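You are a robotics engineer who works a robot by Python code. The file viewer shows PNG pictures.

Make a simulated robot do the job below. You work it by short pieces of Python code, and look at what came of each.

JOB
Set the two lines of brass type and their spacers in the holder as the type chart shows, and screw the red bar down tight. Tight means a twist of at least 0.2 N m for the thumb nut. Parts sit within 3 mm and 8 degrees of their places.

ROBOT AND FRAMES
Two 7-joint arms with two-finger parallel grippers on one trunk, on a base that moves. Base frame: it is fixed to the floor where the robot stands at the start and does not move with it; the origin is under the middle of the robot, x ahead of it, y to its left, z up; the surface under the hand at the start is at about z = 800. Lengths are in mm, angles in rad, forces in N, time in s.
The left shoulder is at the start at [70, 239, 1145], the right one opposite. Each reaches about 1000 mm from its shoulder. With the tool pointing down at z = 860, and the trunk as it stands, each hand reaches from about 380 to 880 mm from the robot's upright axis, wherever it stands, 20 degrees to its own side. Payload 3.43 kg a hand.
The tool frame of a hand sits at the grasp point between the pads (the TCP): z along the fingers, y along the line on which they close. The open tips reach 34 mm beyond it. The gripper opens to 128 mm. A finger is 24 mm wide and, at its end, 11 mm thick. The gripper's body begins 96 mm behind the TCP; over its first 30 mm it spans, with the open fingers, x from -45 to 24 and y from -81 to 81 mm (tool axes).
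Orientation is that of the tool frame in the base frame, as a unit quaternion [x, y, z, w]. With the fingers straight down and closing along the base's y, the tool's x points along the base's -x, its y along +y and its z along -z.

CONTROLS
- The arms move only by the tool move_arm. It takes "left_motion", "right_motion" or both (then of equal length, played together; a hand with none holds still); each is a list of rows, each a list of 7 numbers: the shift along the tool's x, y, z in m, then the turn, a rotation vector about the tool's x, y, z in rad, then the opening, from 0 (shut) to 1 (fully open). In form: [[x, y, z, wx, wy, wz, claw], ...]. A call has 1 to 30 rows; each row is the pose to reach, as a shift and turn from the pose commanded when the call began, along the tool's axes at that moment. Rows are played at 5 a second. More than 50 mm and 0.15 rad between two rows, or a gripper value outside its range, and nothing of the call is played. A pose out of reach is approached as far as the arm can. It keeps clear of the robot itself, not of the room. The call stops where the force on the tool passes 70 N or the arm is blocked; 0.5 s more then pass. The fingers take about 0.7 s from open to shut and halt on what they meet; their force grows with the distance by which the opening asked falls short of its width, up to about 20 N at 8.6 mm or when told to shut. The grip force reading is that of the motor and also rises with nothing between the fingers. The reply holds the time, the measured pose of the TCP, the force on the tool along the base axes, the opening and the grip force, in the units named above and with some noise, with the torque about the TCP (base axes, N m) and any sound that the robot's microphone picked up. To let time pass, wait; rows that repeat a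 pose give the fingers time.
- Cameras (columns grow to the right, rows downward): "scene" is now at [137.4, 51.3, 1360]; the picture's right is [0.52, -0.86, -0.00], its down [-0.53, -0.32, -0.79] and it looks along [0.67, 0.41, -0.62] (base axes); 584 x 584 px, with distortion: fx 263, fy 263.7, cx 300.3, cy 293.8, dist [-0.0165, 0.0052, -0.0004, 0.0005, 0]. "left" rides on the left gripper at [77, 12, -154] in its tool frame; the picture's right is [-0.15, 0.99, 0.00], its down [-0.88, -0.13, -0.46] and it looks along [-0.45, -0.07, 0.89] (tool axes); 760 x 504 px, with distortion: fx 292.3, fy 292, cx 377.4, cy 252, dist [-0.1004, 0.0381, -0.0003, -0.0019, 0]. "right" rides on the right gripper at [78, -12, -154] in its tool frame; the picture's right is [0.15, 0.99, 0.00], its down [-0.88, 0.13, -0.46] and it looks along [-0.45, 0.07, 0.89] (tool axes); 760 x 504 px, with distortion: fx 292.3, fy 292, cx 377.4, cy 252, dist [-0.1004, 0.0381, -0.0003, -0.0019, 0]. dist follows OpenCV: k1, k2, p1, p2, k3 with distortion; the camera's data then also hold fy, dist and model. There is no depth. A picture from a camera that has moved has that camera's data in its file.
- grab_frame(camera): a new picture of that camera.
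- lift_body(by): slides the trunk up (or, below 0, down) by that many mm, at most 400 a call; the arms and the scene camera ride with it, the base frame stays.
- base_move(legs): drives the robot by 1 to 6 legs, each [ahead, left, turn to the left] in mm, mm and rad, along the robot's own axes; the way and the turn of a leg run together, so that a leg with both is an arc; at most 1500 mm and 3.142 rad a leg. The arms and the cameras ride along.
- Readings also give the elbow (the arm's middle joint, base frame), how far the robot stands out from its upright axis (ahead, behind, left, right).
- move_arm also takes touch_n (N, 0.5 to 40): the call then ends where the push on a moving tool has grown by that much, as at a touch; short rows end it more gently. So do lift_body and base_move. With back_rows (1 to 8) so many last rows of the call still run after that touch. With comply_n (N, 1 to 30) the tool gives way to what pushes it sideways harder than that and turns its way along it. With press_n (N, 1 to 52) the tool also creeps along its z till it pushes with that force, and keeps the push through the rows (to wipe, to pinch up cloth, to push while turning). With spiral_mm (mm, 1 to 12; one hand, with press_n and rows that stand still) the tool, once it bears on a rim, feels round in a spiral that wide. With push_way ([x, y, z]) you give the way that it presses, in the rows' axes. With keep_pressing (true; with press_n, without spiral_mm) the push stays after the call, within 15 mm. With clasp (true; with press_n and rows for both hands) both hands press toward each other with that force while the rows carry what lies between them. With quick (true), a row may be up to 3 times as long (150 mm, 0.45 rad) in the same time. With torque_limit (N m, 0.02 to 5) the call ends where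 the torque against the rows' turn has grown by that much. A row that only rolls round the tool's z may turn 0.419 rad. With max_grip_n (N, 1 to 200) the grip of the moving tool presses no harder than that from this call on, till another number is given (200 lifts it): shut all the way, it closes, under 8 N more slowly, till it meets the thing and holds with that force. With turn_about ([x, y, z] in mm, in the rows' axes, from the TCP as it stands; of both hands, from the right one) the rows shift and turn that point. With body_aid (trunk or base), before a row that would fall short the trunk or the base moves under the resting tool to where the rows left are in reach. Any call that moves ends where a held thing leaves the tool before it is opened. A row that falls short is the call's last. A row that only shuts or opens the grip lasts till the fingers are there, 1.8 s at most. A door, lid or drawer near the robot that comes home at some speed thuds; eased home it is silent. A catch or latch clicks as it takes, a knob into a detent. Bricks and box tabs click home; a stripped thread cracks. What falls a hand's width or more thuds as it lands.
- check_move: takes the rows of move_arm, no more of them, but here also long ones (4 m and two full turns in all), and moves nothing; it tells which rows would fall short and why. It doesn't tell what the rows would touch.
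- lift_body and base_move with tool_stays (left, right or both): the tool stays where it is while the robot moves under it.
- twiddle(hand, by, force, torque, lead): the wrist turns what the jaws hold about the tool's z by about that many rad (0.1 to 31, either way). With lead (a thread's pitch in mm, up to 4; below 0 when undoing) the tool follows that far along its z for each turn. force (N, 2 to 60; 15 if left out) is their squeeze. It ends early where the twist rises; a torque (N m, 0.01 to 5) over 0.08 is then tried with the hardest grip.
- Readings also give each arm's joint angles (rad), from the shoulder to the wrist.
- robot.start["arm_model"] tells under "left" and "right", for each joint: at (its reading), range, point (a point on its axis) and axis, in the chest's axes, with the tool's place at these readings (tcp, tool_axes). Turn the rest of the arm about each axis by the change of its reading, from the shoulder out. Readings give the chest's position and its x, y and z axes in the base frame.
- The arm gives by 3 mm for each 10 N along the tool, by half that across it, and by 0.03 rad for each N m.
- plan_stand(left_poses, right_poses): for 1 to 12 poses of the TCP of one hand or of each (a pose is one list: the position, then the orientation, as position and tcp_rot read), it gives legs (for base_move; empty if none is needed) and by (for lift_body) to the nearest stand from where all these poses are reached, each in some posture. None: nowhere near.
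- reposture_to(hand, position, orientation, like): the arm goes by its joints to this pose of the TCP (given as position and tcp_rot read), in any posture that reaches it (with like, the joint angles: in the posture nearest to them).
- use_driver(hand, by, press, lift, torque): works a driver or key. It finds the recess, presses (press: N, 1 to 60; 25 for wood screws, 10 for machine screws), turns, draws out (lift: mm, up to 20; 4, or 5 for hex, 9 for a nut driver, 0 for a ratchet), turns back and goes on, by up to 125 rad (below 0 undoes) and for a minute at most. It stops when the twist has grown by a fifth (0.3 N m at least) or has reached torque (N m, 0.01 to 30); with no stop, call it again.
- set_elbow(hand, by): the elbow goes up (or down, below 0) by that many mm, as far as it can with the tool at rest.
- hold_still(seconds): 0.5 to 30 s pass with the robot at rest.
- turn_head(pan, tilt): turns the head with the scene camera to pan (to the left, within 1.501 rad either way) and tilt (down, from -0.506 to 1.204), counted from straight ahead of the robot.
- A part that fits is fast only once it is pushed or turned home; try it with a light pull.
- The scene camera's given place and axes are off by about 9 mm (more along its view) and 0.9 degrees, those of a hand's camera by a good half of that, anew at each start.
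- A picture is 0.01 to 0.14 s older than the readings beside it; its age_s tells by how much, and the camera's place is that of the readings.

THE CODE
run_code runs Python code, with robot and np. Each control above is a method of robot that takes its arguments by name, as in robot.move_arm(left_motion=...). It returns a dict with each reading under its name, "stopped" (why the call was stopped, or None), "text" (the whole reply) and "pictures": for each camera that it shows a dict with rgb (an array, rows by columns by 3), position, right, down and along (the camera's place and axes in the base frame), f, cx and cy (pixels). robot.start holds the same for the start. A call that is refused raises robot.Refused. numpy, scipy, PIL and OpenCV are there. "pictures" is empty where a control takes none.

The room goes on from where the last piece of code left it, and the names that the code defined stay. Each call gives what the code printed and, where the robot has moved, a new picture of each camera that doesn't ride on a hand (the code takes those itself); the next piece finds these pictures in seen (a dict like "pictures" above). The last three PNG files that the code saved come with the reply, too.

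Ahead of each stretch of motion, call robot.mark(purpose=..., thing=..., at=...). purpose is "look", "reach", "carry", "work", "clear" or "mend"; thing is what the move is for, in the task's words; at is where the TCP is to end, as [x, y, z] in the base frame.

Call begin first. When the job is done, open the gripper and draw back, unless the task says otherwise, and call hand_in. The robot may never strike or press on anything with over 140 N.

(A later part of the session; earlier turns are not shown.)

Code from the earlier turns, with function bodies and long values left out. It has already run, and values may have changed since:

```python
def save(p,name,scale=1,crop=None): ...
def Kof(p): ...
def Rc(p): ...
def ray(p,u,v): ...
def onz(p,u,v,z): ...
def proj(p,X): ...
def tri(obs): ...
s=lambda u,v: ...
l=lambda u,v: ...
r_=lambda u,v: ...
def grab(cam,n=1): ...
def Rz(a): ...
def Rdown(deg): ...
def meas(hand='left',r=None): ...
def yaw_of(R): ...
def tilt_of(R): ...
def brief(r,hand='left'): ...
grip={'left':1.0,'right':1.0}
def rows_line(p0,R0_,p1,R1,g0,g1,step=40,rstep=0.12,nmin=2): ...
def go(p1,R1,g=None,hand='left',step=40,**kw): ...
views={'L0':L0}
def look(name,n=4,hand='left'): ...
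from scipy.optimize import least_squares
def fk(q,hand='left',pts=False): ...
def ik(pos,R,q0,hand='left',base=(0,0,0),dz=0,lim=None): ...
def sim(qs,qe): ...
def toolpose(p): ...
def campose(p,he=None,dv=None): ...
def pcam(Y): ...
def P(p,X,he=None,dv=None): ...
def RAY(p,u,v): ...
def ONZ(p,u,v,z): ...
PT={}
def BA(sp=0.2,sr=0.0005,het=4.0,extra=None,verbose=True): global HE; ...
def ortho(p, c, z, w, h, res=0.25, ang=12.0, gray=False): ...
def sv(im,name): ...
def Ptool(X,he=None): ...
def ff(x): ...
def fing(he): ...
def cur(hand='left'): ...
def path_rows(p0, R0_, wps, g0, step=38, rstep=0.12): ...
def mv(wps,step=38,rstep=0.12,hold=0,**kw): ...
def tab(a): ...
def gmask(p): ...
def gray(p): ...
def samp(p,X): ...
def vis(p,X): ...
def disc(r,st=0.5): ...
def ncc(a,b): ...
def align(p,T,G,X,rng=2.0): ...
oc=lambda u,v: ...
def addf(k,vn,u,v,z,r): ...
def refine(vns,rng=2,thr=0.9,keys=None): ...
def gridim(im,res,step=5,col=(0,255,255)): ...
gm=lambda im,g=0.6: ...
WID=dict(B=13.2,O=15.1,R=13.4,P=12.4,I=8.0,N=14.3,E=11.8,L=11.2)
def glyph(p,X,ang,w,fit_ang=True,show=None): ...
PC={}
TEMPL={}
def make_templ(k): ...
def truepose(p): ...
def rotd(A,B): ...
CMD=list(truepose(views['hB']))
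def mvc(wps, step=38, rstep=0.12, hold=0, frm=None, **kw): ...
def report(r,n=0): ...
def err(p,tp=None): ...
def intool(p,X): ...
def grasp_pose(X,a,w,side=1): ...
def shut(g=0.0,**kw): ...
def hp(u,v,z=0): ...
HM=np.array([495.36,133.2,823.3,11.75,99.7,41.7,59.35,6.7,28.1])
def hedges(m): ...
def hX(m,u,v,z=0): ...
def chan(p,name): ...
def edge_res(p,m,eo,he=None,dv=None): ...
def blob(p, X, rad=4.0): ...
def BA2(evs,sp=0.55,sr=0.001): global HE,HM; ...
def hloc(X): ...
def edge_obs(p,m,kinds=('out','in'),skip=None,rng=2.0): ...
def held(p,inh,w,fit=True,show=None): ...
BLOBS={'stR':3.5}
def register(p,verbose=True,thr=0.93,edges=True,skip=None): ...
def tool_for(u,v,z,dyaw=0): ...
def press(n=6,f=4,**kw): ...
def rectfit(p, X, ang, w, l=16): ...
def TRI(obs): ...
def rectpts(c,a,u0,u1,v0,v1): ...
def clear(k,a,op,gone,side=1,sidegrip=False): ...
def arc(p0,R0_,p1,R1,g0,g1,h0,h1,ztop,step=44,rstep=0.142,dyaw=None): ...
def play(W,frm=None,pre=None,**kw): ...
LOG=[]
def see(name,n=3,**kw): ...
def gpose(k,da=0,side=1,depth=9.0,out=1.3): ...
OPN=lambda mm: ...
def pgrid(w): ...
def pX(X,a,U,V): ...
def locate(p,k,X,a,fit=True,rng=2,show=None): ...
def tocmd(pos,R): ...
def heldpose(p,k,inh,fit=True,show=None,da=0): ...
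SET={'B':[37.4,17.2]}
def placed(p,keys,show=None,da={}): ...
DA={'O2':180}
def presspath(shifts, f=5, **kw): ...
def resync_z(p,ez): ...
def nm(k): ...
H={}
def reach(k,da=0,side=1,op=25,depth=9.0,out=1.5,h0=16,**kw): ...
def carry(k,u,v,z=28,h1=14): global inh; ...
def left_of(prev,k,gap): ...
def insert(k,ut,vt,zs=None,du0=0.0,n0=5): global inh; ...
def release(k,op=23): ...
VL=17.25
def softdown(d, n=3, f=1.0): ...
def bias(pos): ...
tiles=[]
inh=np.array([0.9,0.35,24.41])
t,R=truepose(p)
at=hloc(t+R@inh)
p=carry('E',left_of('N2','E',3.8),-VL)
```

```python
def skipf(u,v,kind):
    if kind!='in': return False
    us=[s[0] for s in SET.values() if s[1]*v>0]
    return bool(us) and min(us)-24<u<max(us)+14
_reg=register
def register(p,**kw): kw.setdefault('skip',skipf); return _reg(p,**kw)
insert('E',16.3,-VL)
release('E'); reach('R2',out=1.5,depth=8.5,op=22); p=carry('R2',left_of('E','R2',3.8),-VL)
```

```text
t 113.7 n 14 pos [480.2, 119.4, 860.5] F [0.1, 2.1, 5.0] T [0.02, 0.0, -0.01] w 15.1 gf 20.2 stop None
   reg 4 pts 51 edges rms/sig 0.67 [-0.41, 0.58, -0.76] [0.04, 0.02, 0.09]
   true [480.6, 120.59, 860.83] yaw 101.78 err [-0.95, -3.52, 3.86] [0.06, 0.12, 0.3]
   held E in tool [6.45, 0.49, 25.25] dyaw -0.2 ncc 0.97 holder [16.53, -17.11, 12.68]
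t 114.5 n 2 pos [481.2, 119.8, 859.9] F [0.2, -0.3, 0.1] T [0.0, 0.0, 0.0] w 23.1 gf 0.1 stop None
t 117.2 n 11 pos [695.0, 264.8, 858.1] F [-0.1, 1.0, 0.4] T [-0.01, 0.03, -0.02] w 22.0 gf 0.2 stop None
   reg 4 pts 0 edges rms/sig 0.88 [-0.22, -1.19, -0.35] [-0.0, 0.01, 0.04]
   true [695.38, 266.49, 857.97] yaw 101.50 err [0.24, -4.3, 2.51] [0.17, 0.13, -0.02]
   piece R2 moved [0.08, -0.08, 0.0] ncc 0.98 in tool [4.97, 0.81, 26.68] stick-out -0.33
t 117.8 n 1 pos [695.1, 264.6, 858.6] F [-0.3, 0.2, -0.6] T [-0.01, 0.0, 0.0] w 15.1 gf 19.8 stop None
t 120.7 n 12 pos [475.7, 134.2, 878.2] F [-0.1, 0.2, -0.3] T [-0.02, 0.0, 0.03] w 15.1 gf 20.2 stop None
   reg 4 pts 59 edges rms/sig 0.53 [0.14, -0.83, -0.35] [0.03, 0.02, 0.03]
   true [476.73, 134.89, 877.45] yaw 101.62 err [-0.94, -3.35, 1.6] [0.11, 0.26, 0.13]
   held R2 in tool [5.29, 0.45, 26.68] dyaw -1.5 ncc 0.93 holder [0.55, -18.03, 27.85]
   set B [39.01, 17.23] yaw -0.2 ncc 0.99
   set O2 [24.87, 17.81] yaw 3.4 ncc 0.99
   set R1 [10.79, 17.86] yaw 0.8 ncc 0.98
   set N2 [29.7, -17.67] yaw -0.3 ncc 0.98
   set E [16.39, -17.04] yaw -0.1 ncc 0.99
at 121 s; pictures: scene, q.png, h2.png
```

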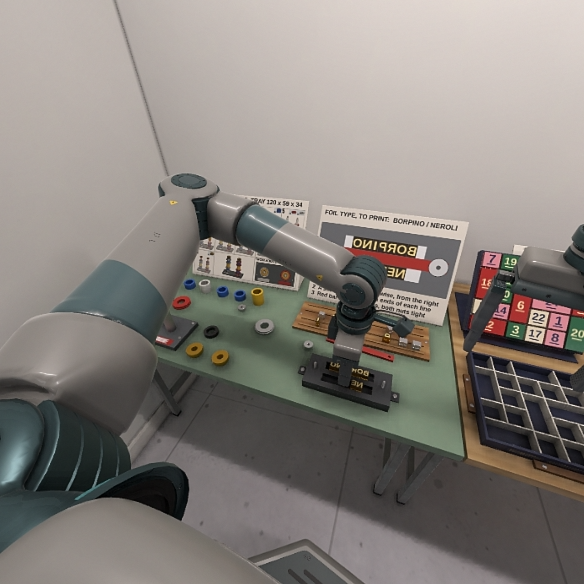

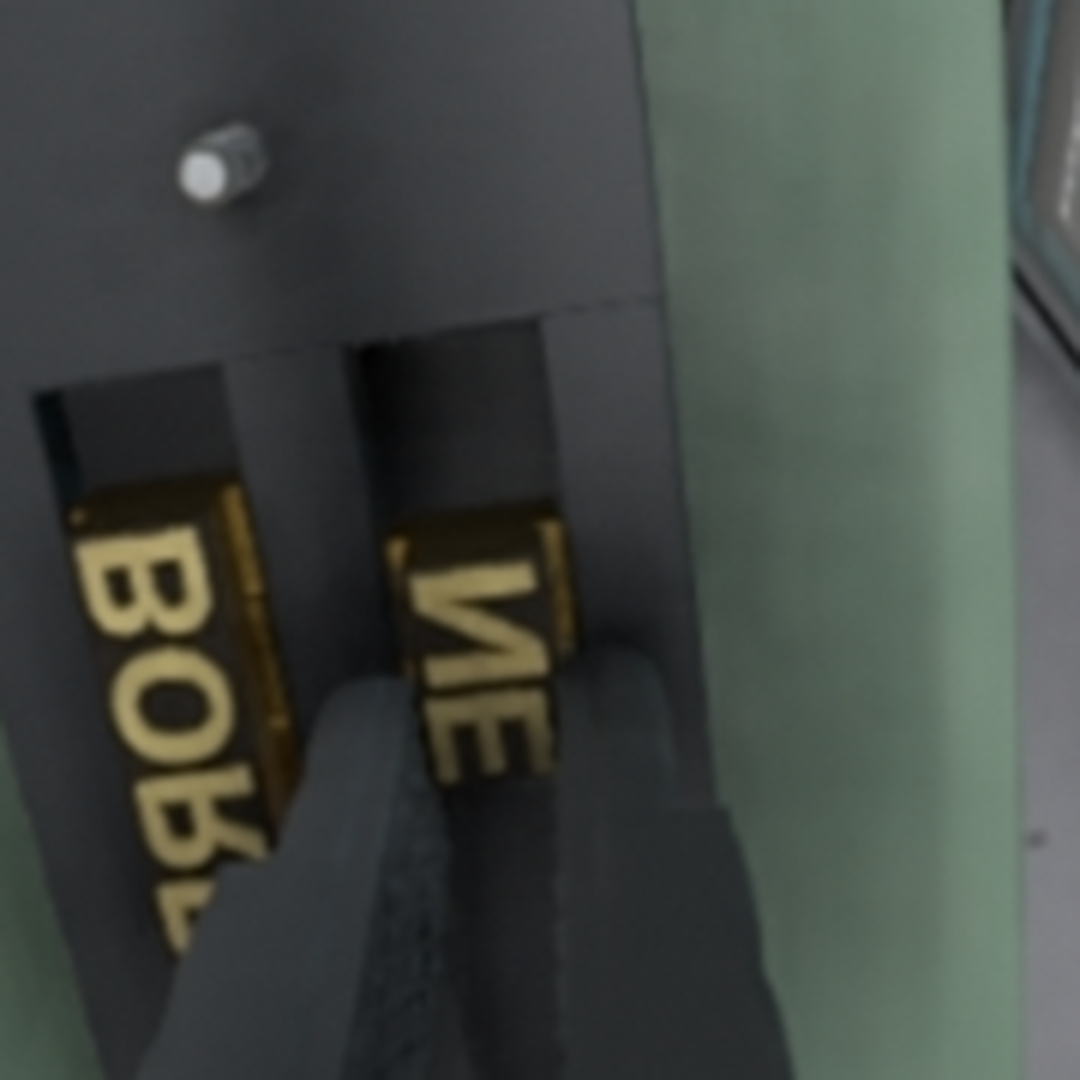

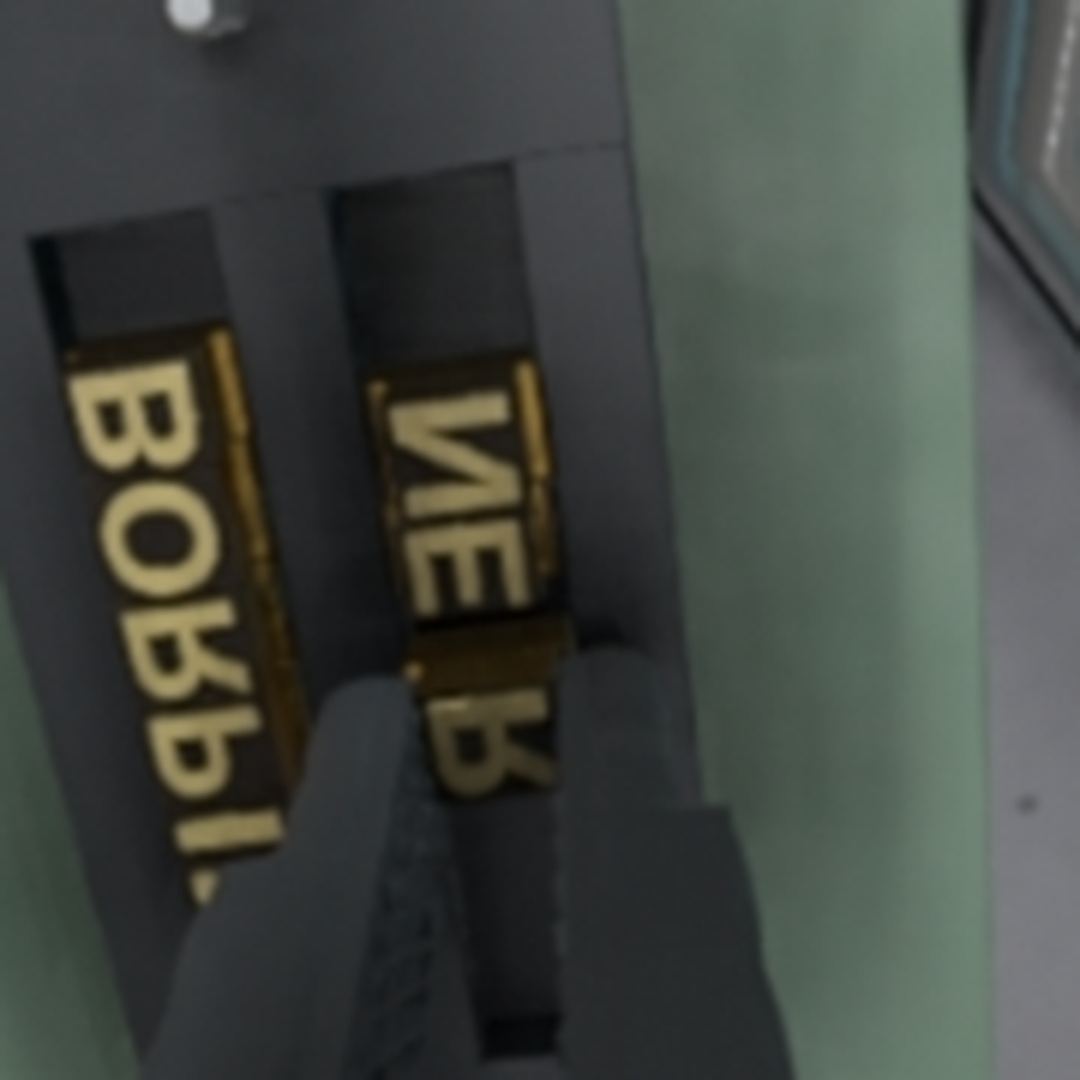

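```python
def release(k,op=20):
    robot.mark(purpose='clear',thing=nm(k),at=(CMD[0]+[0,0,17]).round().tolist())
    return shut(OPN(op))
insert('R2',3.6,-VL)
release('R2')
gone=['O2','R1','P','I1','N1','O1','N2','E','R2']
X,a,_=glyph(views['gN2'],PC['O3'][0],-50,15.1,False); print(X,PC['O3'])
tiles=[]
for vn in ('C','hO2','gN2','gO1'):
    for a in (-50,): locate(views[vn],'O3',PC['O3'][0],a,False,show=tiles)
sv(np.hstack(tiles),'t.png')
for da in (0,180): print(clear('O3',-50+da,16,gone))
```

```text
t 123.4 n 13 pos [477.8, 129.5, 862.6] F [-1.4, 1.4, 5.8] T [0.07, 0.0, 0.01] w 15.1 gf 20.2 stop None
   reg 4 pts 56 edges rms/sig 0.58 [-0.08, 0.04, -0.06] [0.01, 0.03, 0.02]
   true [478.39, 131.29, 862.01] yaw 101.65 err [-0.75, -3.73, 3.49] [0.22, 0.17, 0.16]
   held R2 in tool [5.14, 0.47, 26.68] dyaw -1.2 ncc 0.95 holder [4.22, -17.1, 12.4]
t 124.8 n 1 pos [477.5, 129.5, 862.8] F [-0.1, 0.2, 0.8] T [0.0, 0.0, 0.0] w 19.9 gf 0.0 stop None
[706.9  58.6 831.3] (array([707. ,  58.2, 831.3]), -50)
[(25.1, 'W1'), (4.4, 'S2')]
[(2.2, 'W1'), (15.2, 'W1')]
at 125 s; pictures: scene, q.png, t.png
```

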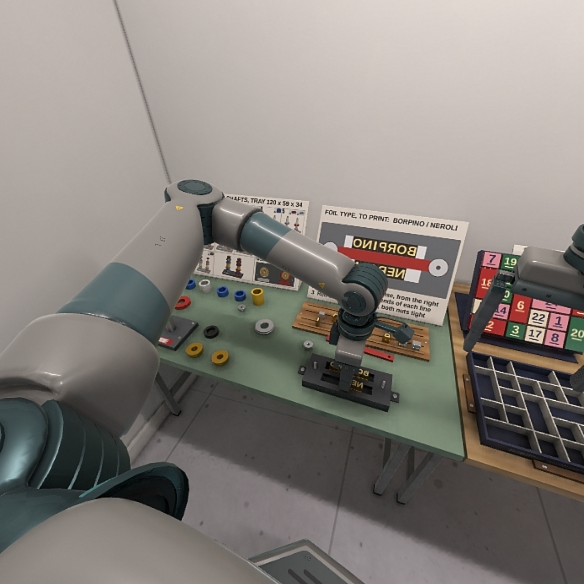

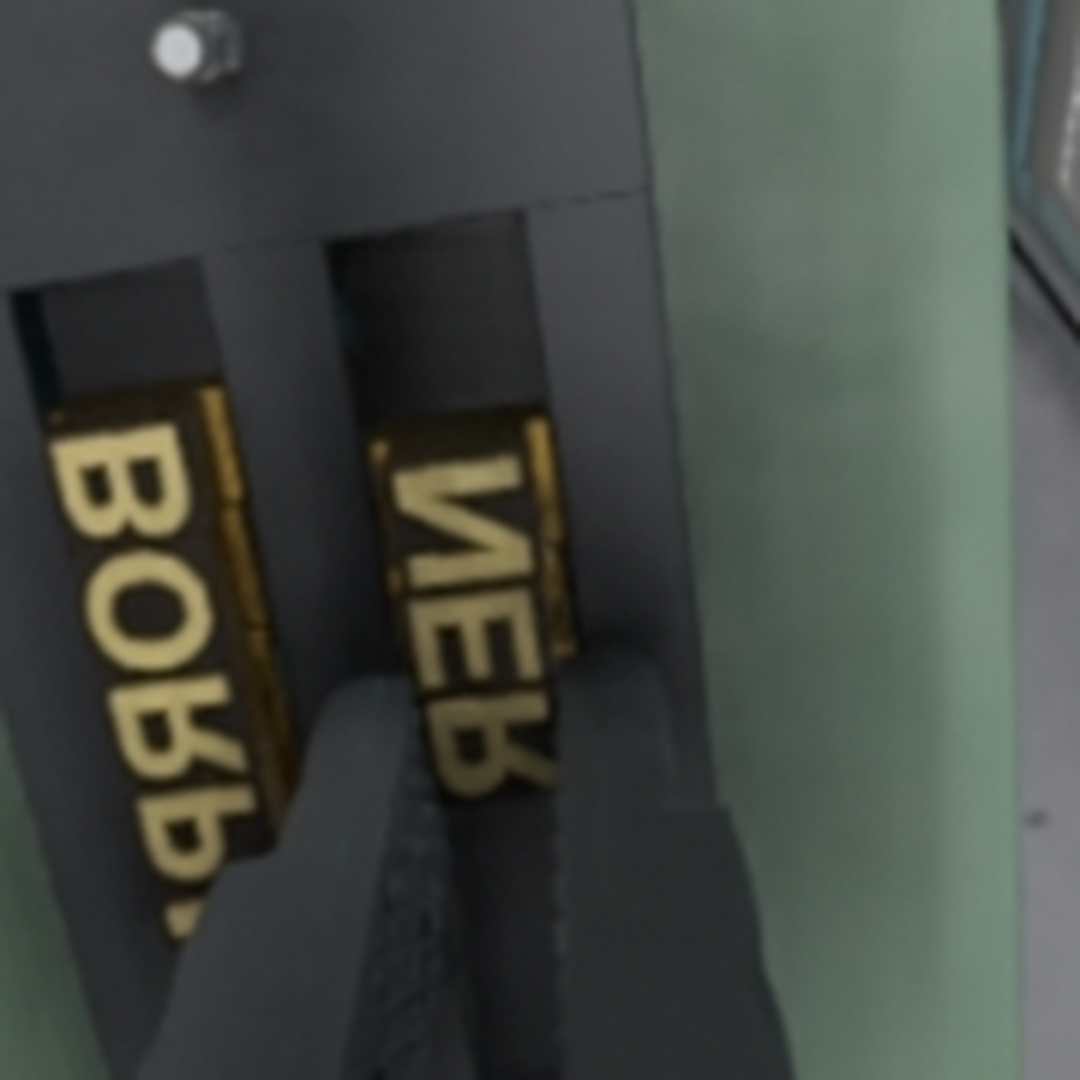

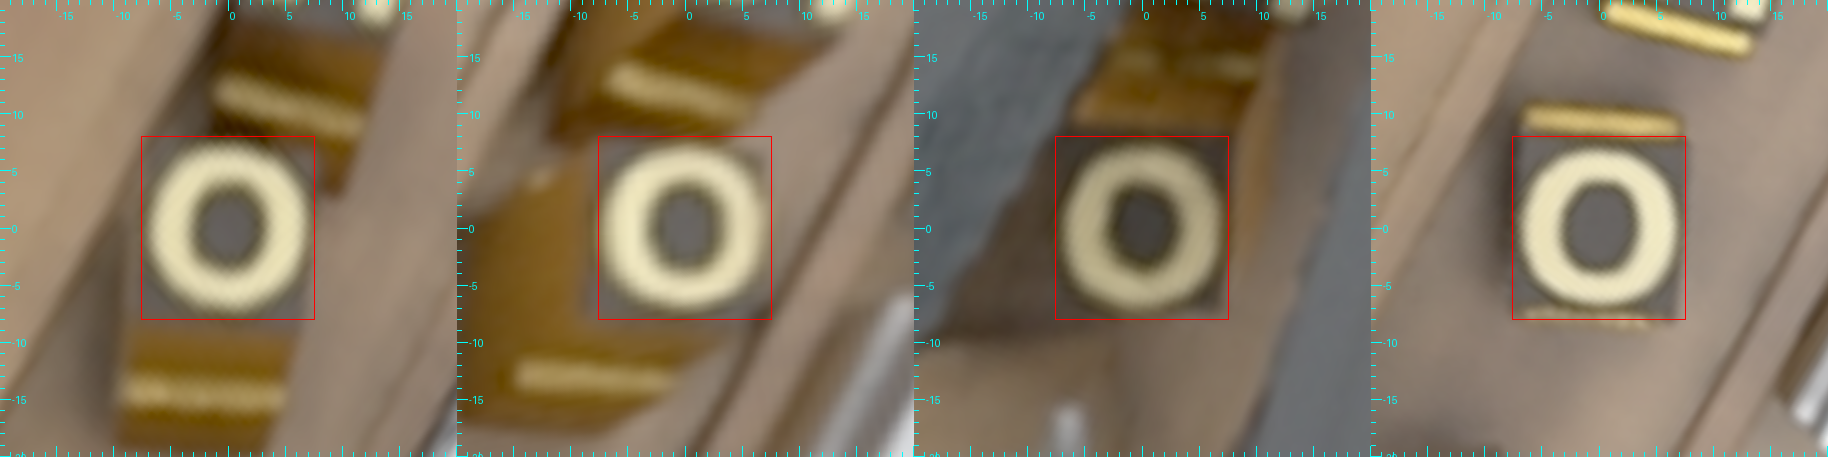

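```python
def locfn(p,k):
    if k[0] in 'SW':
        X,a,w,l=rectfit(p,PC[k][0],PC[k][1],WID[k[0]]); return X,a,1.0
    return locate(p,k,*PC[k],False)
def reach_tight(k,da=0,side=1,op=20.5,depth=8.5,out=1.2,yoff=0.4,h0=16):
    gp=gpose(k,da,side,depth,out); DA[k]=da; TEMPL.pop(k,None)
    robot.mark(purpose='reach',thing=nm(k),at=gp[0].round().tolist())
    r=play(arc(*CMD,*tocmd(gp[0]+[0,0,depth+5.5],gp[1]),grip['left'],OPN(op),h0,6,900))
    p=see('h'+k,edges=False); X,a,c=locfn(p,k); i=intool(p,X); print('   hover',np.round(i,2).tolist(),'ncc %.2f'%c)
    want=np.array([side*(12+out-WID[k[0]]/2),yoff,34-depth]); t,R=truepose(p); assert c>0.8 and np.abs((i-want)[:2]).max()<4
    d=R@(i-want); d[2]+=1.7; r=softdown(d); z0=t[2]
    p=look('g'+k,3); register(p,edges=False); CMD[0][2]+=(truepose(p)[0][2]-z0)-d[2]; err(p); X,a,c=locfn(p,k); i=intool(p,X); H['inh']=i.copy(); H['k']=k
    so=side*i[0]+WID[k[0]]/2-12
    print('   piece',k,'moved',np.round(X-PC[k][0],2).tolist(),'ncc %.2f'%c,'in tool',np.round(i,2).tolist(),'stick-out %.2f'%so); save(p,'g.png',6,(290,150,470,300))
    assert c>0.8 and abs(i[1])<3 and -0.8<so<3.6 and abs(i[2]-34+depth)<2.2,'check the grasp'
reach_tight('O3',-3)
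p=carry('O3',left_of('R2','O3',3.8),-VL)
```

```text
t 127.5 n 11 pos [709.4, 58.6, 869.7] F [0.5, -0.9, 1.3] T [-0.03, 0.0, 0.01] w 19.9 gf 0.1 stop None
   reg 4 pts 0 edges rms/sig 0.61 [0.47, -0.34, -0.59] [-0.02, -0.0, -0.01]
   true [710.61, 60.15, 869.05] yaw 36.74 err [-1.56, -4.49, -0.16] [0.21, -0.02, -0.11]
   hover [4.1, 0.77, 37.75] ncc 0.97
t 128.6 n 3 pos [712.1, 61.2, 858.7] F [0.3, 0.7, -0.1] T [-0.01, 0.0, -0.02] w 19.9 gf 0.0 stop None
   reg 4 pts 0 edges rms/sig 0.70 [0.1, -0.4, 0.39] [0.0, 0.01, -0.0]
   true [711.77, 62.33, 857.39] yaw 36.83 err [-1.45, -3.54, -0.16] [0.17, -0.08, -0.01]
   piece O3 moved [0.07, 0.28, 0.0] ncc 0.98 in tool [6.15, -0.21, 26.08] stick-out 1.70
t 129.3 n 1 pos [711.3, 59.9, 858.5] F [0.6, -0.1, -0.2] T [-0.01, -0.01, -0.03] w 15.2 gf 19.7 stop None
t 132.3 n 13 pos [472.7, 148.8, 878.5] F [-0.8, -0.6, -0.1] T [-0.01, 0.03, 0.01] w 15.2 gf 19.6 stop None
   reg 4 pts 65 edges rms/sig 0.51 [-0.05, -1.21, 0.13] [-0.01, 0.06, 0.03]
   true [473.33, 149.75, 878.19] yaw 101.57 err [-1.87, -3.65, 1.96] [-0.02, 0.15, 0.05]
   held O3 in tool [6.5, 0.52, 26.08] dyaw 0.0 ncc 0.94 holder [-13.42, -18.41, 29.21]
   set B [39.07, 17.18] yaw -0.4 ncc 0.99
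   set O2 [24.89, 17.78] yaw 2.5 ncc 0.99
   set R1 [10.85, 17.86] yaw 0.2 ncc 0.98
   set P [-2.38, 17.87] yaw -0.6 ncc 0.99
   set N2 [30.42, -17.68] yaw 0.2 ncc 0.98
   set E [17.14, -17.04] yaw 0.2 ncc 0.99
   set R2 [4.47, -17.11] yaw 0.0 ncc 0.99
at 132 s; pictures: scene, g.png, h2.png
```

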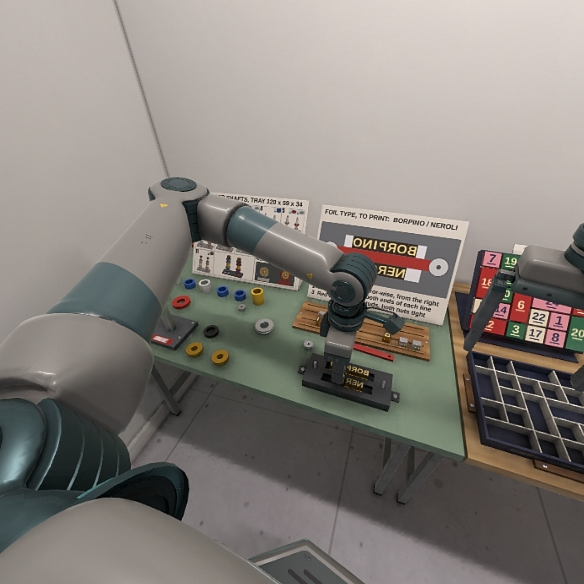

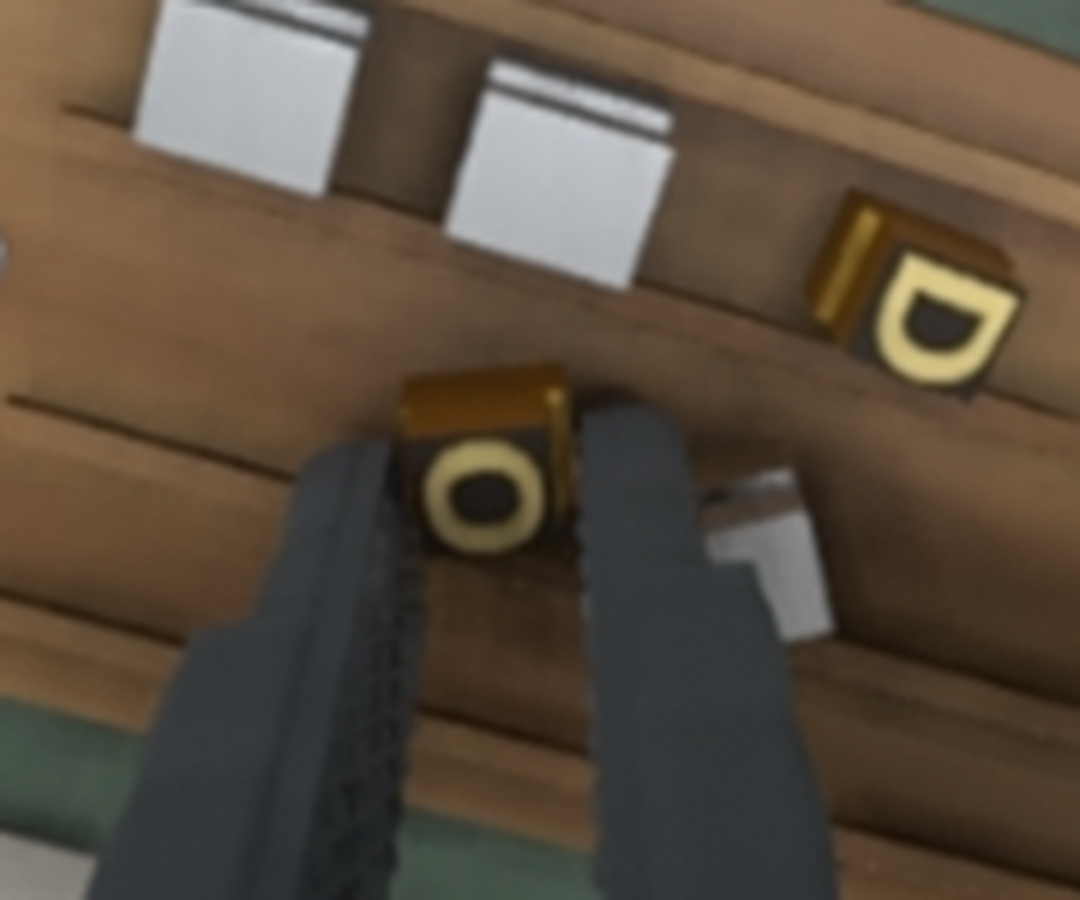

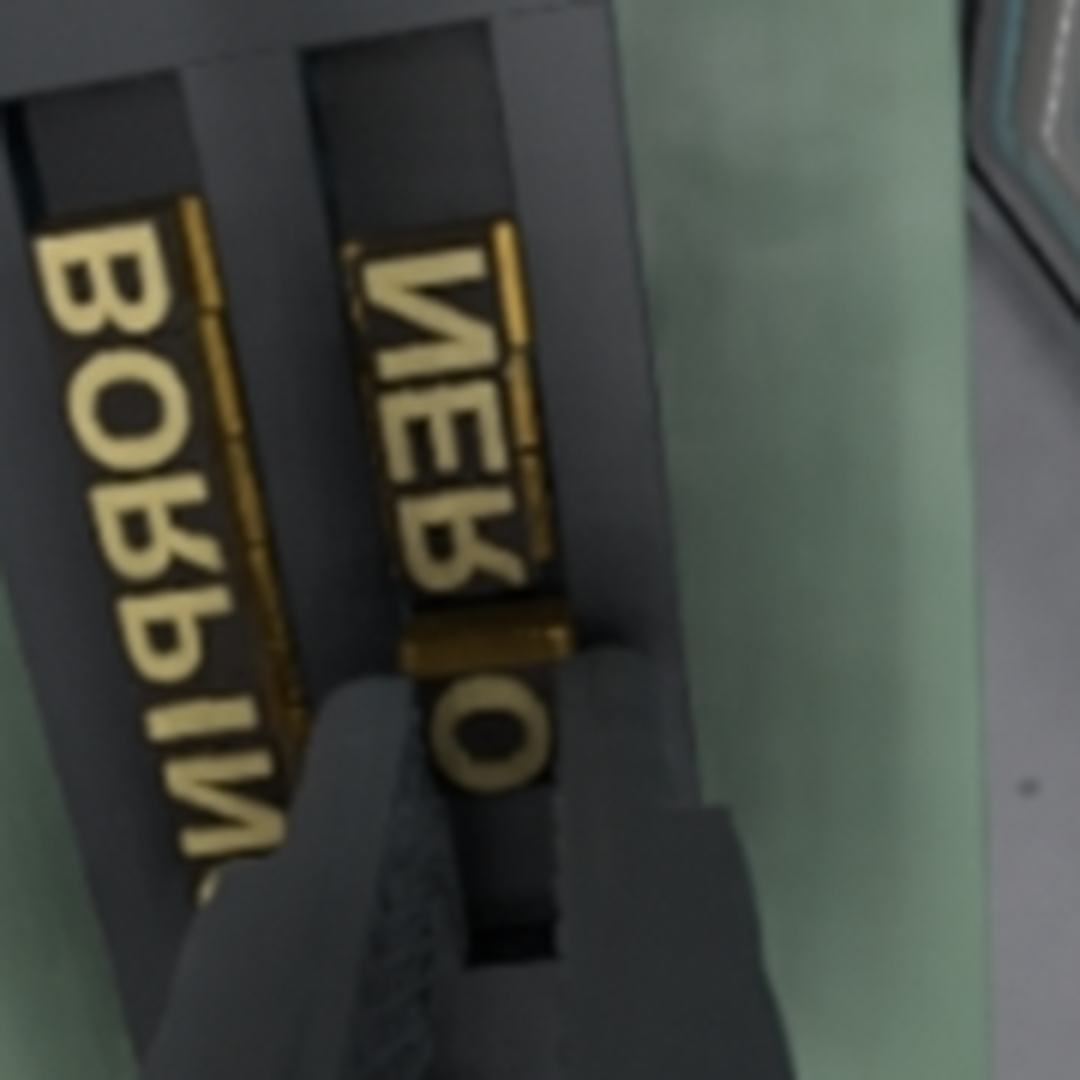

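```python
insert('O3',-10.5,-VL)
release('O3'); reach('L',out=1.3,depth=8.5,op=24); p=carry('L',left_of('O3','L',3.8),-VL)
```

```text
t 135.3 n 14 pos [474.5, 145.3, 861.8] F [-0.2, 0.7, 5.1] T [0.07, 0.01, 0.0] w 15.2 gf 20.3 stop None
   reg 4 pts 62 edges rms/sig 0.58 [-0.57, -0.81, 0.5] [0.02, -0.01, 0.08]
   true [474.84, 146.63, 861.95] yaw 101.50 err [-2.17, -3.75, 3.64] [0.07, 0.23, -0.02]
   held O3 in tool [6.47, 0.49, 26.08] dyaw 0.0 ncc 0.94 holder [-10.14, -17.57, 12.97]
t 136.8 n 1 pos [474.2, 145.5, 862.0] F [0.4, 0.2, 0.5] T [-0.01, 0.0, 0.0] w 20.1 gf 0.1 stop None
t 141.8 n 23 pos [662.9, 237.6, 858.6] F [0.4, -0.7, 0.4] T [0.05, 0.0, 0.03] w 23.3 gf 0.1 stop None
numpy/_core/fromnumeric.py:3860: RuntimeWarning: Mean of empty slice.
  return _methods._mean(a, axis=axis, dtype=dtype,
numpy/_core/_methods.py:144: RuntimeWarning: invalid value encountered in scalar divide
  ret = ret.dtype.type(ret / rcount)
   reg 0 pts 0 edges rms/sig nan [0.0, 0.0, 0.0] [0.0, 0.0, 0.0]
   true [660.59, 238.81, 858.98] yaw -102.29 err [-5.32, -2.74, 3.47] [0.28, 0.25, 0.06]
   piece L moved [-2.01, -0.6, 0.0] ncc 0.97 in tool [6.88, 2.28, 27.7] stick-out 0.48
Traceback (most recent call last):
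  File "code48", line 3, in <module>
    release('O3'); reach('L',out=1.3,depth=8.5,op=24); p=carry('L',left_of('O3','L',3.8),-VL)
                   ~~~~~^^^^^^^^^^^^^^^^^^^^^^^^^^^^^
  File "code33", line 16, in reach
    assert r['stopped'] is None and c>0.8 and abs(i[1])<3 and -0.8<side*i[0]+WID[k[0]]/2-12<3.6 and abs(i[2]-34+depth)<2.2,'check the grasp'
           ^^^^^^^^^^^^^^^^^^^^^^^^^^^^^^^^^^^^^^^^^^^^^^^^^^^^^^^^^^^^^^^^^^^^^^^^^^^^^^^^^^^^^^^^^^^^^^^^^^^^^^^^^^^^^^^
AssertionError: check the grasp
at 142 s; pictures: scene, q.png
```

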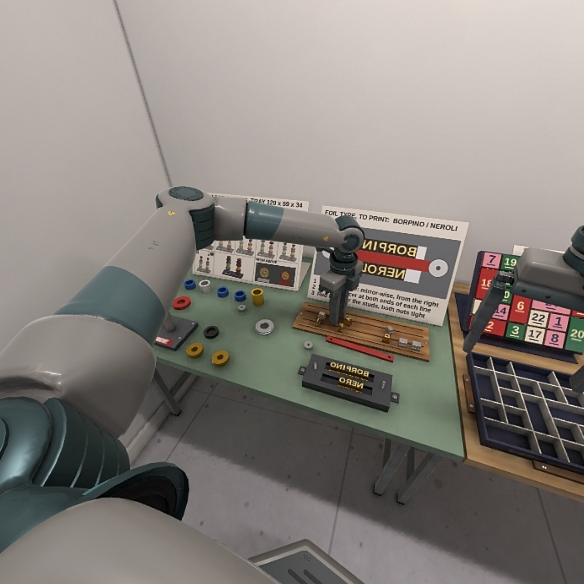

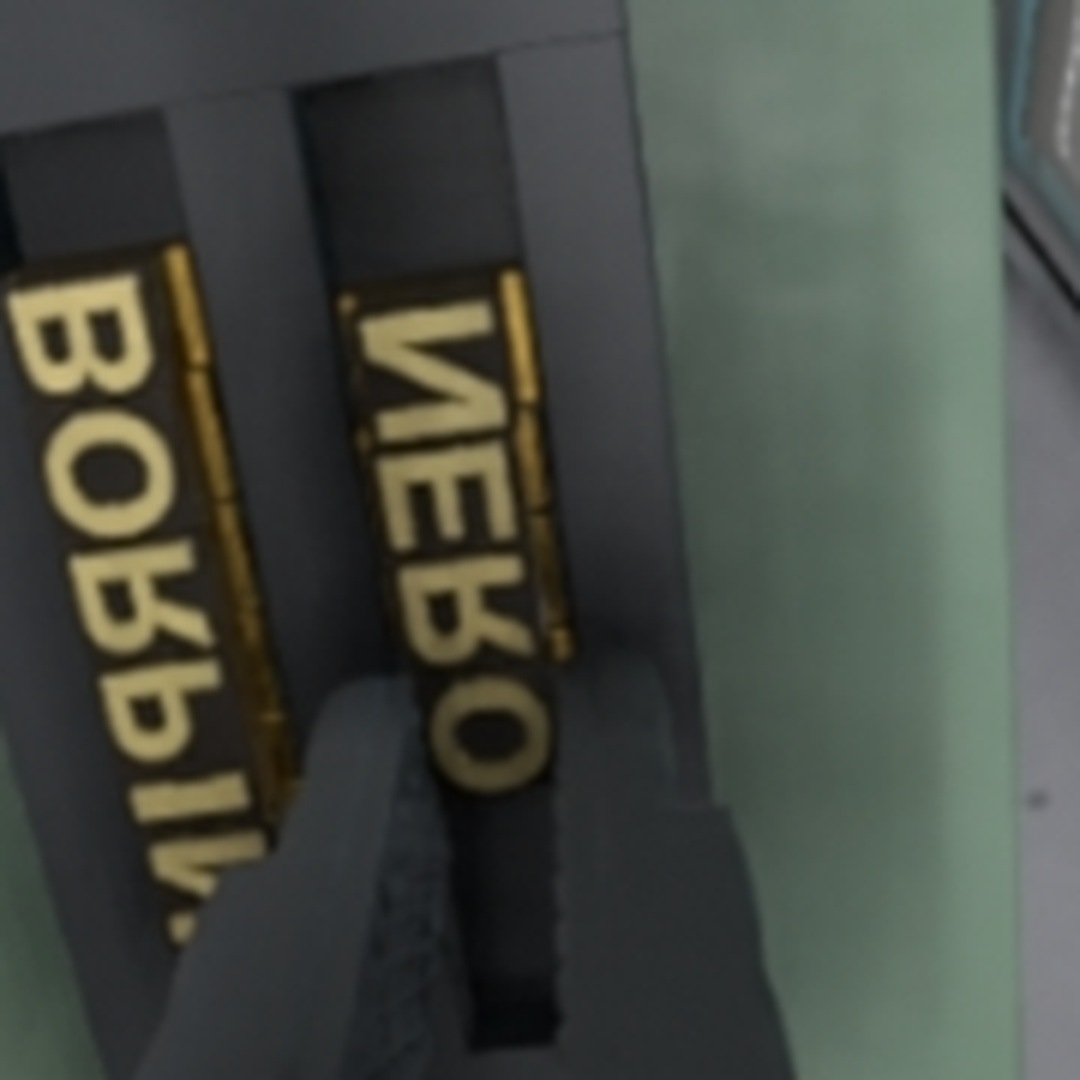

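```python
p=views['gL']; save(p,'h.png',2); print(list(TEMPL))
for k,(G,T) in TEMPL.items():
    if vis(p,G+PT[k]): X,c=align(p,T,G,PT[k],4); print(k,np.round(X-PT[k],2).tolist(),round(c,3))
```

```text
['A', 'I2', 'F', 'D', 'n1', 'n2', 'bR', 'bL', 'wash']
I2 [-2.11, -0.41, 0.0] 0.879
n1 [-2.16, -0.52, 0.0] 0.859
at 142 s; pictures: h.png
```

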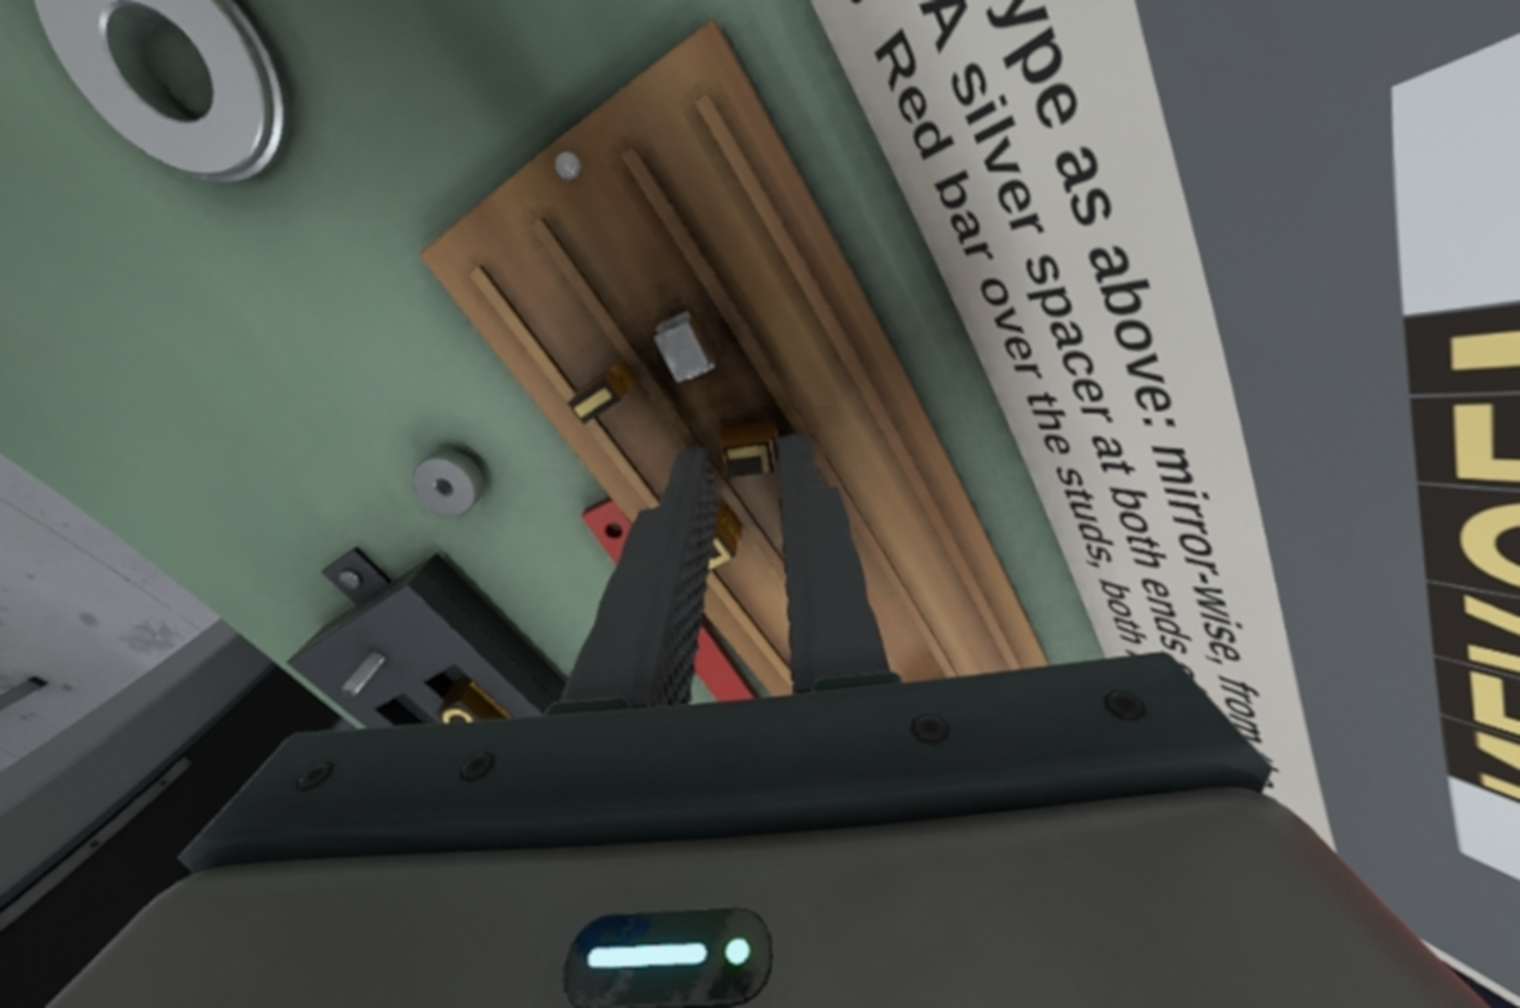

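```python
e1=PT['cBR']-PT['cBL']; e1[2]=0; e1/=np.linalg.norm(e1); hz=np.array([-e1[1],e1[0],0]); 
if hz[0]<0: hz=-hz
e2=hz*np.sin(np.radians(30))+np.array([0,0,np.cos(np.radians(30))]); nrm=np.cross(e1,e2)
good=['C','hB','gB','hO2','gO2','gR1','gP','gI1','gO1','gE','gR2','gN2','hO3','gO3']
D0=disc(10,0.7); Gc=np.outer(D0[:,0],e1)+np.outer(D0[:,1],e2); c0=PT['cBL'].copy(); c0[2]=804
newk=[]
for s1 in (25,60,100,140,180,220,260,300,340):
  for s2 in (22,48):
    X=c0+e1*s1+e2*s2; vs=[v for v in good if vis(views[v],Gc+X)]
    if len(vs)<3: continue
    ref='C' if 'C' in vs else vs[0]; uv0=P(views[ref],X); ok=False
    for it in range(3):
        T=samp(views[ref],Gc+X); ob=[(views[ref],uv0)]
        for v in vs:
            if v==ref: continue
            Y,c=align(views[v],T,Gc,X,4 if it==0 else 1)
            if c>0.9: ob.append((views[v],P(views[v],Y)))
        if len(ob)<3: break
        Xn=TRI(ob); o,d=RAY(views[ref],*uv0); X=o+d*((Xn-o)@d); ok=True
    if ok:
        res=np.array([P(q,Xn)-uv for q,uv in ob]); 
        if np.sqrt((res**2).mean())<0.35:
            k='c%d_%d'%(s1,s2); PT[k]=Xn; TEMPL[k]=(Gc,samp(views[ref],Gc+X)); newk.append((k,len(ob),round(float(np.sqrt((res**2).mean())),2),round(float((Xn-c0)@nrm),1)))
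print(newk)
import inspect
def register(p,verbose=True,thr=0.9,edges=True,skip=skipf):
    p['dv']=np.zeros(6)
    for it in range(3):
        Xs=[];uv=[];ks=[];sg=[]
        for k,(G,T) in TEMPL.items():
            if not vis(p,G+PT[k]): continue
            X,c=align(p,T,G,PT[k],3 if it==0 else 0)
            if c>thr: Xs.append(PT[k]);uv.append(P(p,X));ks.append(k);sg.append(0.2 if k[0]!='c' else 0.3)
        for k,rad in BLOBS.items():
            if not vis(p,disc(rad+1,1)+PT[k]): continue
            X=blob(p,PT[k],rad)
            if np.linalg.norm(X-PT[k])<(3 if it==0 else 0.7): Xs.append(PT[k]);uv.append(P(p,X));ks.append(k);sg.append(0.2)
        Xs=np.array(Xs).reshape(-1,3);uv=np.array(uv).reshape(-1,2);sg=np.array(sg)[:,None]
        eo=edge_obs(p,HM,skip=skip,rng=2.5 if it==0 else 1.2) if edges else []
        def f(d): return np.r_[((P(p,Xs,None,d)-uv)/sg).ravel(),edge_res(p,HM,eo,None,d)/0.35,d[:3]/0.7,d[3:]/0.001]
        s_=least_squares(f,p['dv'],loss='soft_l1',x_scale=[1,1,1,.003,.003,.003]); p['dv']=s_.x
    if verbose: print('   reg',len(ks),'pts',len(eo),'edges rms/sig %.2f'%np.sqrt(np.sum(s_.fun[:-6]**2)/max(1,len(s_.fun)-6)),np.round(s_.x[:3],2).tolist(),np.round(np.degrees(s_.x[3:]),2).tolist())
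LOG.pop(); p=see('gL',edges=False); X,a,c=locate(p,'L',*PC['L'],False); H['inh']=intool(p,X); print(H['inh'],X-PC['L'][0],c)
assert H['inh'][2]<28.5
p=carry('L',left_of('O3','L',3.8),-VL)
```

```text
[('c25_22', 5, 0.11, -0.2), ('c25_48', 4, 0.1, -0.1), ('c60_22', 5, 0.09, -0.2), ('c60_48', 5, 0.12, -0.3), ('c100_22', 6, 0.11, -0.4), ('c100_48', 6, 0.16, -0.5), ('c140_22', 8, 0.17, -0.2), ('c140_48', 6, 0.18, -0.4), ('c180_22', 5, 0.23, -0.1), ('c180_48', 6, 0.3, -0.0), ('c220_22', 8, 0.29, -0.0), ('c260_22', 6, 0.05, 0.0), ('c260_48', 6, 0.11, 0.1), ('c300_22', 7, 0.09, -0.0), ('c300_48', 6, 0.18, 0.1), ('c340_22', 6, 0.17, -0.1), ('c340_48', 5, 0.12, 0.0)]
   reg 10 pts 0 edges rms/sig 0.49 [1.69, 0.72, -0.3] [0.0, 0.0, -0.05]
   true [662.28, 239.53, 858.68] yaw -102.34 err [-3.63, -2.02, 3.17] [0.28, 0.25, 0.0]
[ 7.   2.3 27.4] [-0.3  0.2  0. ] 0.9672232366296822
t 142.4 n 1 pos [663.2, 237.1, 858.5] F [-0.5, 0.2, 1.0] T [0.02, -0.01, 0.02] w 15.1 gf 19.5 stop None
t 147.6 n 24 pos [471.3, 162.0, 878.2] F [0.5, -0.6, -0.1] T [-0.01, -0.03, 0.0] w 15.1 gf 20.2 stop None
   reg 14 pts 67 edges rms/sig 0.54 [-0.81, -0.66, -0.37] [-0.02, 0.18, 0.04]
   true [471.11, 163.16, 878.17] yaw 101.80 err [-2.43, -3.22, 1.87] [0.32, 0.27, 0.26]
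   held L in tool [7.24, 0.44, 27.41] dyaw 0.7 ncc 0.96 holder [-26.42, -17.79, 27.83]
   set B [39.07, 17.22] yaw -0.2 ncc 0.99
   set O2 [24.9, 17.83] yaw 3.3 ncc 0.99
   set R1 [10.81, 17.87] yaw 0.6 ncc 0.98
   set P [-2.43, 17.83] yaw -0.2 ncc 0.99
   set I1 [-13.19, 17.8] yaw 0.6 ncc 0.99
   set N2 [30.67, -17.65] yaw -0.5 ncc 0.98
   set E [17.38, -17.1] yaw -0.5 ncc 0.99
   set R2 [4.96, -17.15] yaw -1.0 ncc 0.99
   set O3 [-9.87, -17.44] yaw -4.7 ncc 0.98
at 148 s; pictures: scene, h2.png
```

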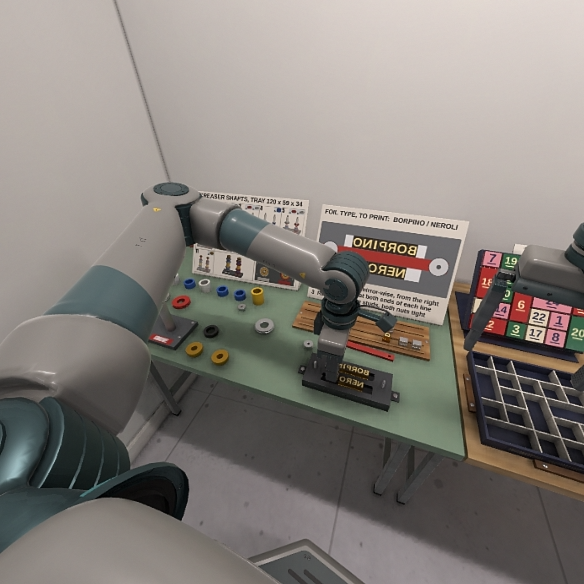

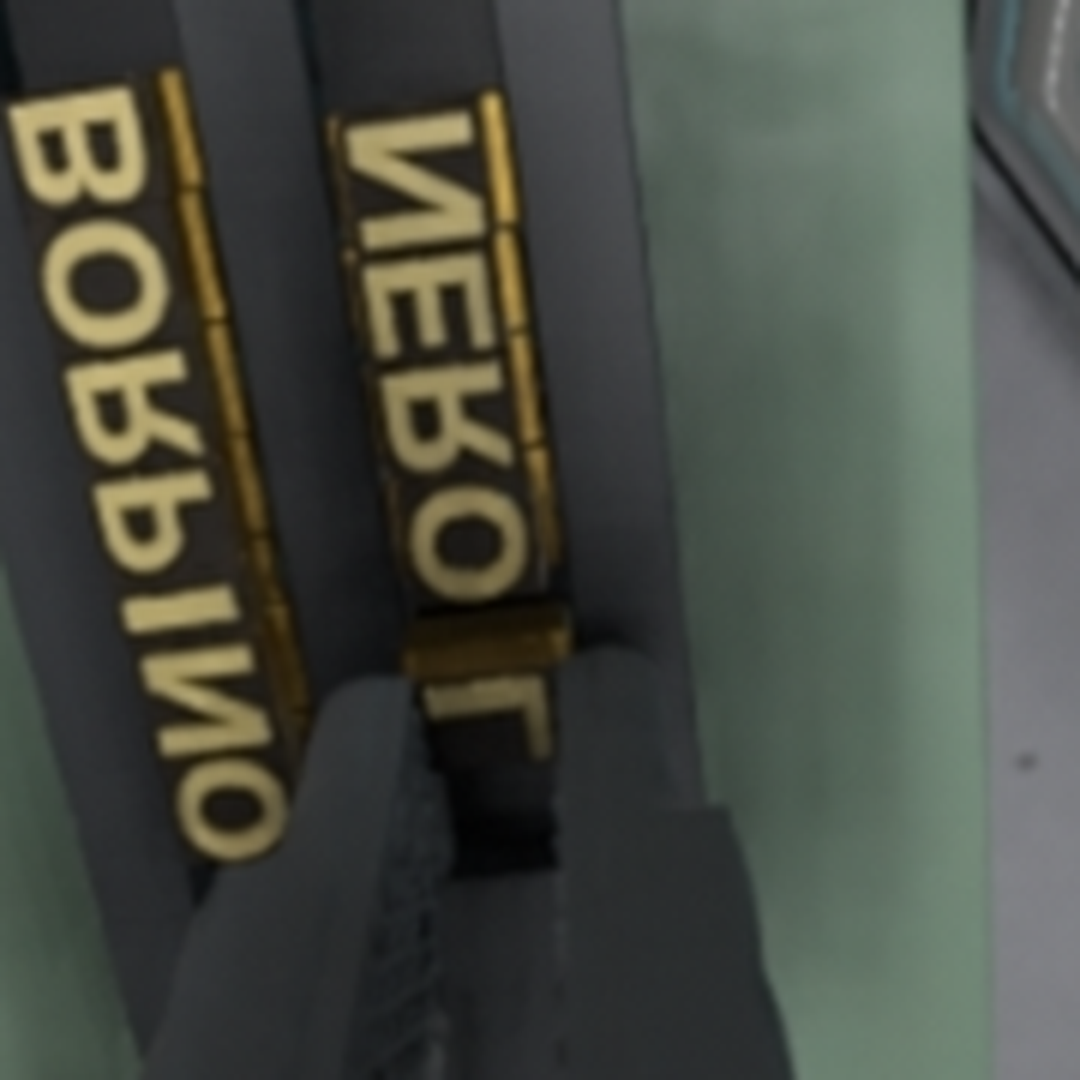

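```python
insert('L',-23.9,-VL)
release('L'); reach('I2',out=0.9,depth=8.8,op=23); p=carry('I2',left_of('L','I2',3.8),-VL)
```

```text
t 150.4 n 13 pos [472.6, 159.4, 862.5] F [-1.6, 1.8, 5.6] T [0.07, 0.09, -0.04] w 15.1 gf 19.2 stop None
   reg 13 pts 65 edges rms/sig 0.66 [-0.44, -1.01, 0.54] [0.02, 0.07, 0.04]
   true [472.27, 160.46, 862.32] yaw 101.84 err [-2.39, -3.16, 3.7] [0.23, 0.33, 0.29]
   held L in tool [7.16, 0.43, 27.41] dyaw 0.3 ncc 0.97 holder [-23.59, -17.22, 11.99]
t 151.4 n 1 pos [472.6, 158.9, 863.6] F [0.0, 0.2, -0.6] T [-0.01, -0.02, 0.0] w 19.6 gf 0.1 stop None
t 153.8 n 9 pos [623.5, 289.4, 857.4] F [-1.0, -0.3, 0.4] T [-0.02, 0.06, 0.0] w 22.0 gf 0.1 stop None
   reg 14 pts 0 edges rms/sig 0.42 [-1.25, -1.27, -0.05] [-0.01, 0.0, -0.1]
   true [623.91, 290.35, 856.75] yaw 101.75 err [-2.36, -3.04, 2.1] [0.24, 0.26, 0.17]
   piece I2 moved [-0.03, -0.18, 0.0] ncc 0.97 in tool [8.43, -0.25, 25.45] stick-out 0.93
t 154.4 n 1 pos [623.7, 289.5, 857.2] F [-0.6, 0.1, 0.5] T [-0.02, -0.01, 0.0] w 15.1 gf 19.9 stop None
t 157.0 n 10 pos [467.5, 173.7, 877.6] F [0.3, 0.0, 0.1] T [-0.01, 0.03, 0.01] w 15.1 gf 19.6 stop None
   reg 13 pts 64 edges rms/sig 0.50 [-0.54, -0.15, 0.39] [-0.02, 0.02, 0.06]
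   true [467.9, 174.32, 876.98] yaw 101.78 err [-3.13, -3.82, 2.46] [0.29, 0.4, 0.26]
   held I2 in tool [8.64, 0.57, 25.45] dyaw -0.4 ncc 0.97 holder [-36.58, -18.84, 28.59]
   set B [38.99, 17.2] yaw -0.4 ncc 0.99
   set O2 [24.85, 17.78] yaw 2.1 ncc 0.99
   set R1 [10.8, 17.86] yaw 0.3 ncc 0.98
   set P [-2.38, 17.86] yaw -0.1 ncc 0.99
   set I1 [-13.27, 17.75] yaw 0.2 ncc 0.99
   set N1 [-25.02, 17.34] yaw 0.2 ncc 0.98
   set N2 [30.62, -17.67] yaw -0.2 ncc 0.98
   set E [17.41, -17.08] yaw -0.5 ncc 0.99
   set R2 [4.9, -17.16] yaw -0.5 ncc 0.99
   set O3 [-9.88, -17.48] yaw -2.9 ncc 0.99
   set L [-23.12, -17.05] yaw -0.3 ncc 0.99
at 157 s; pictures: scene, q.png, h2.png
```

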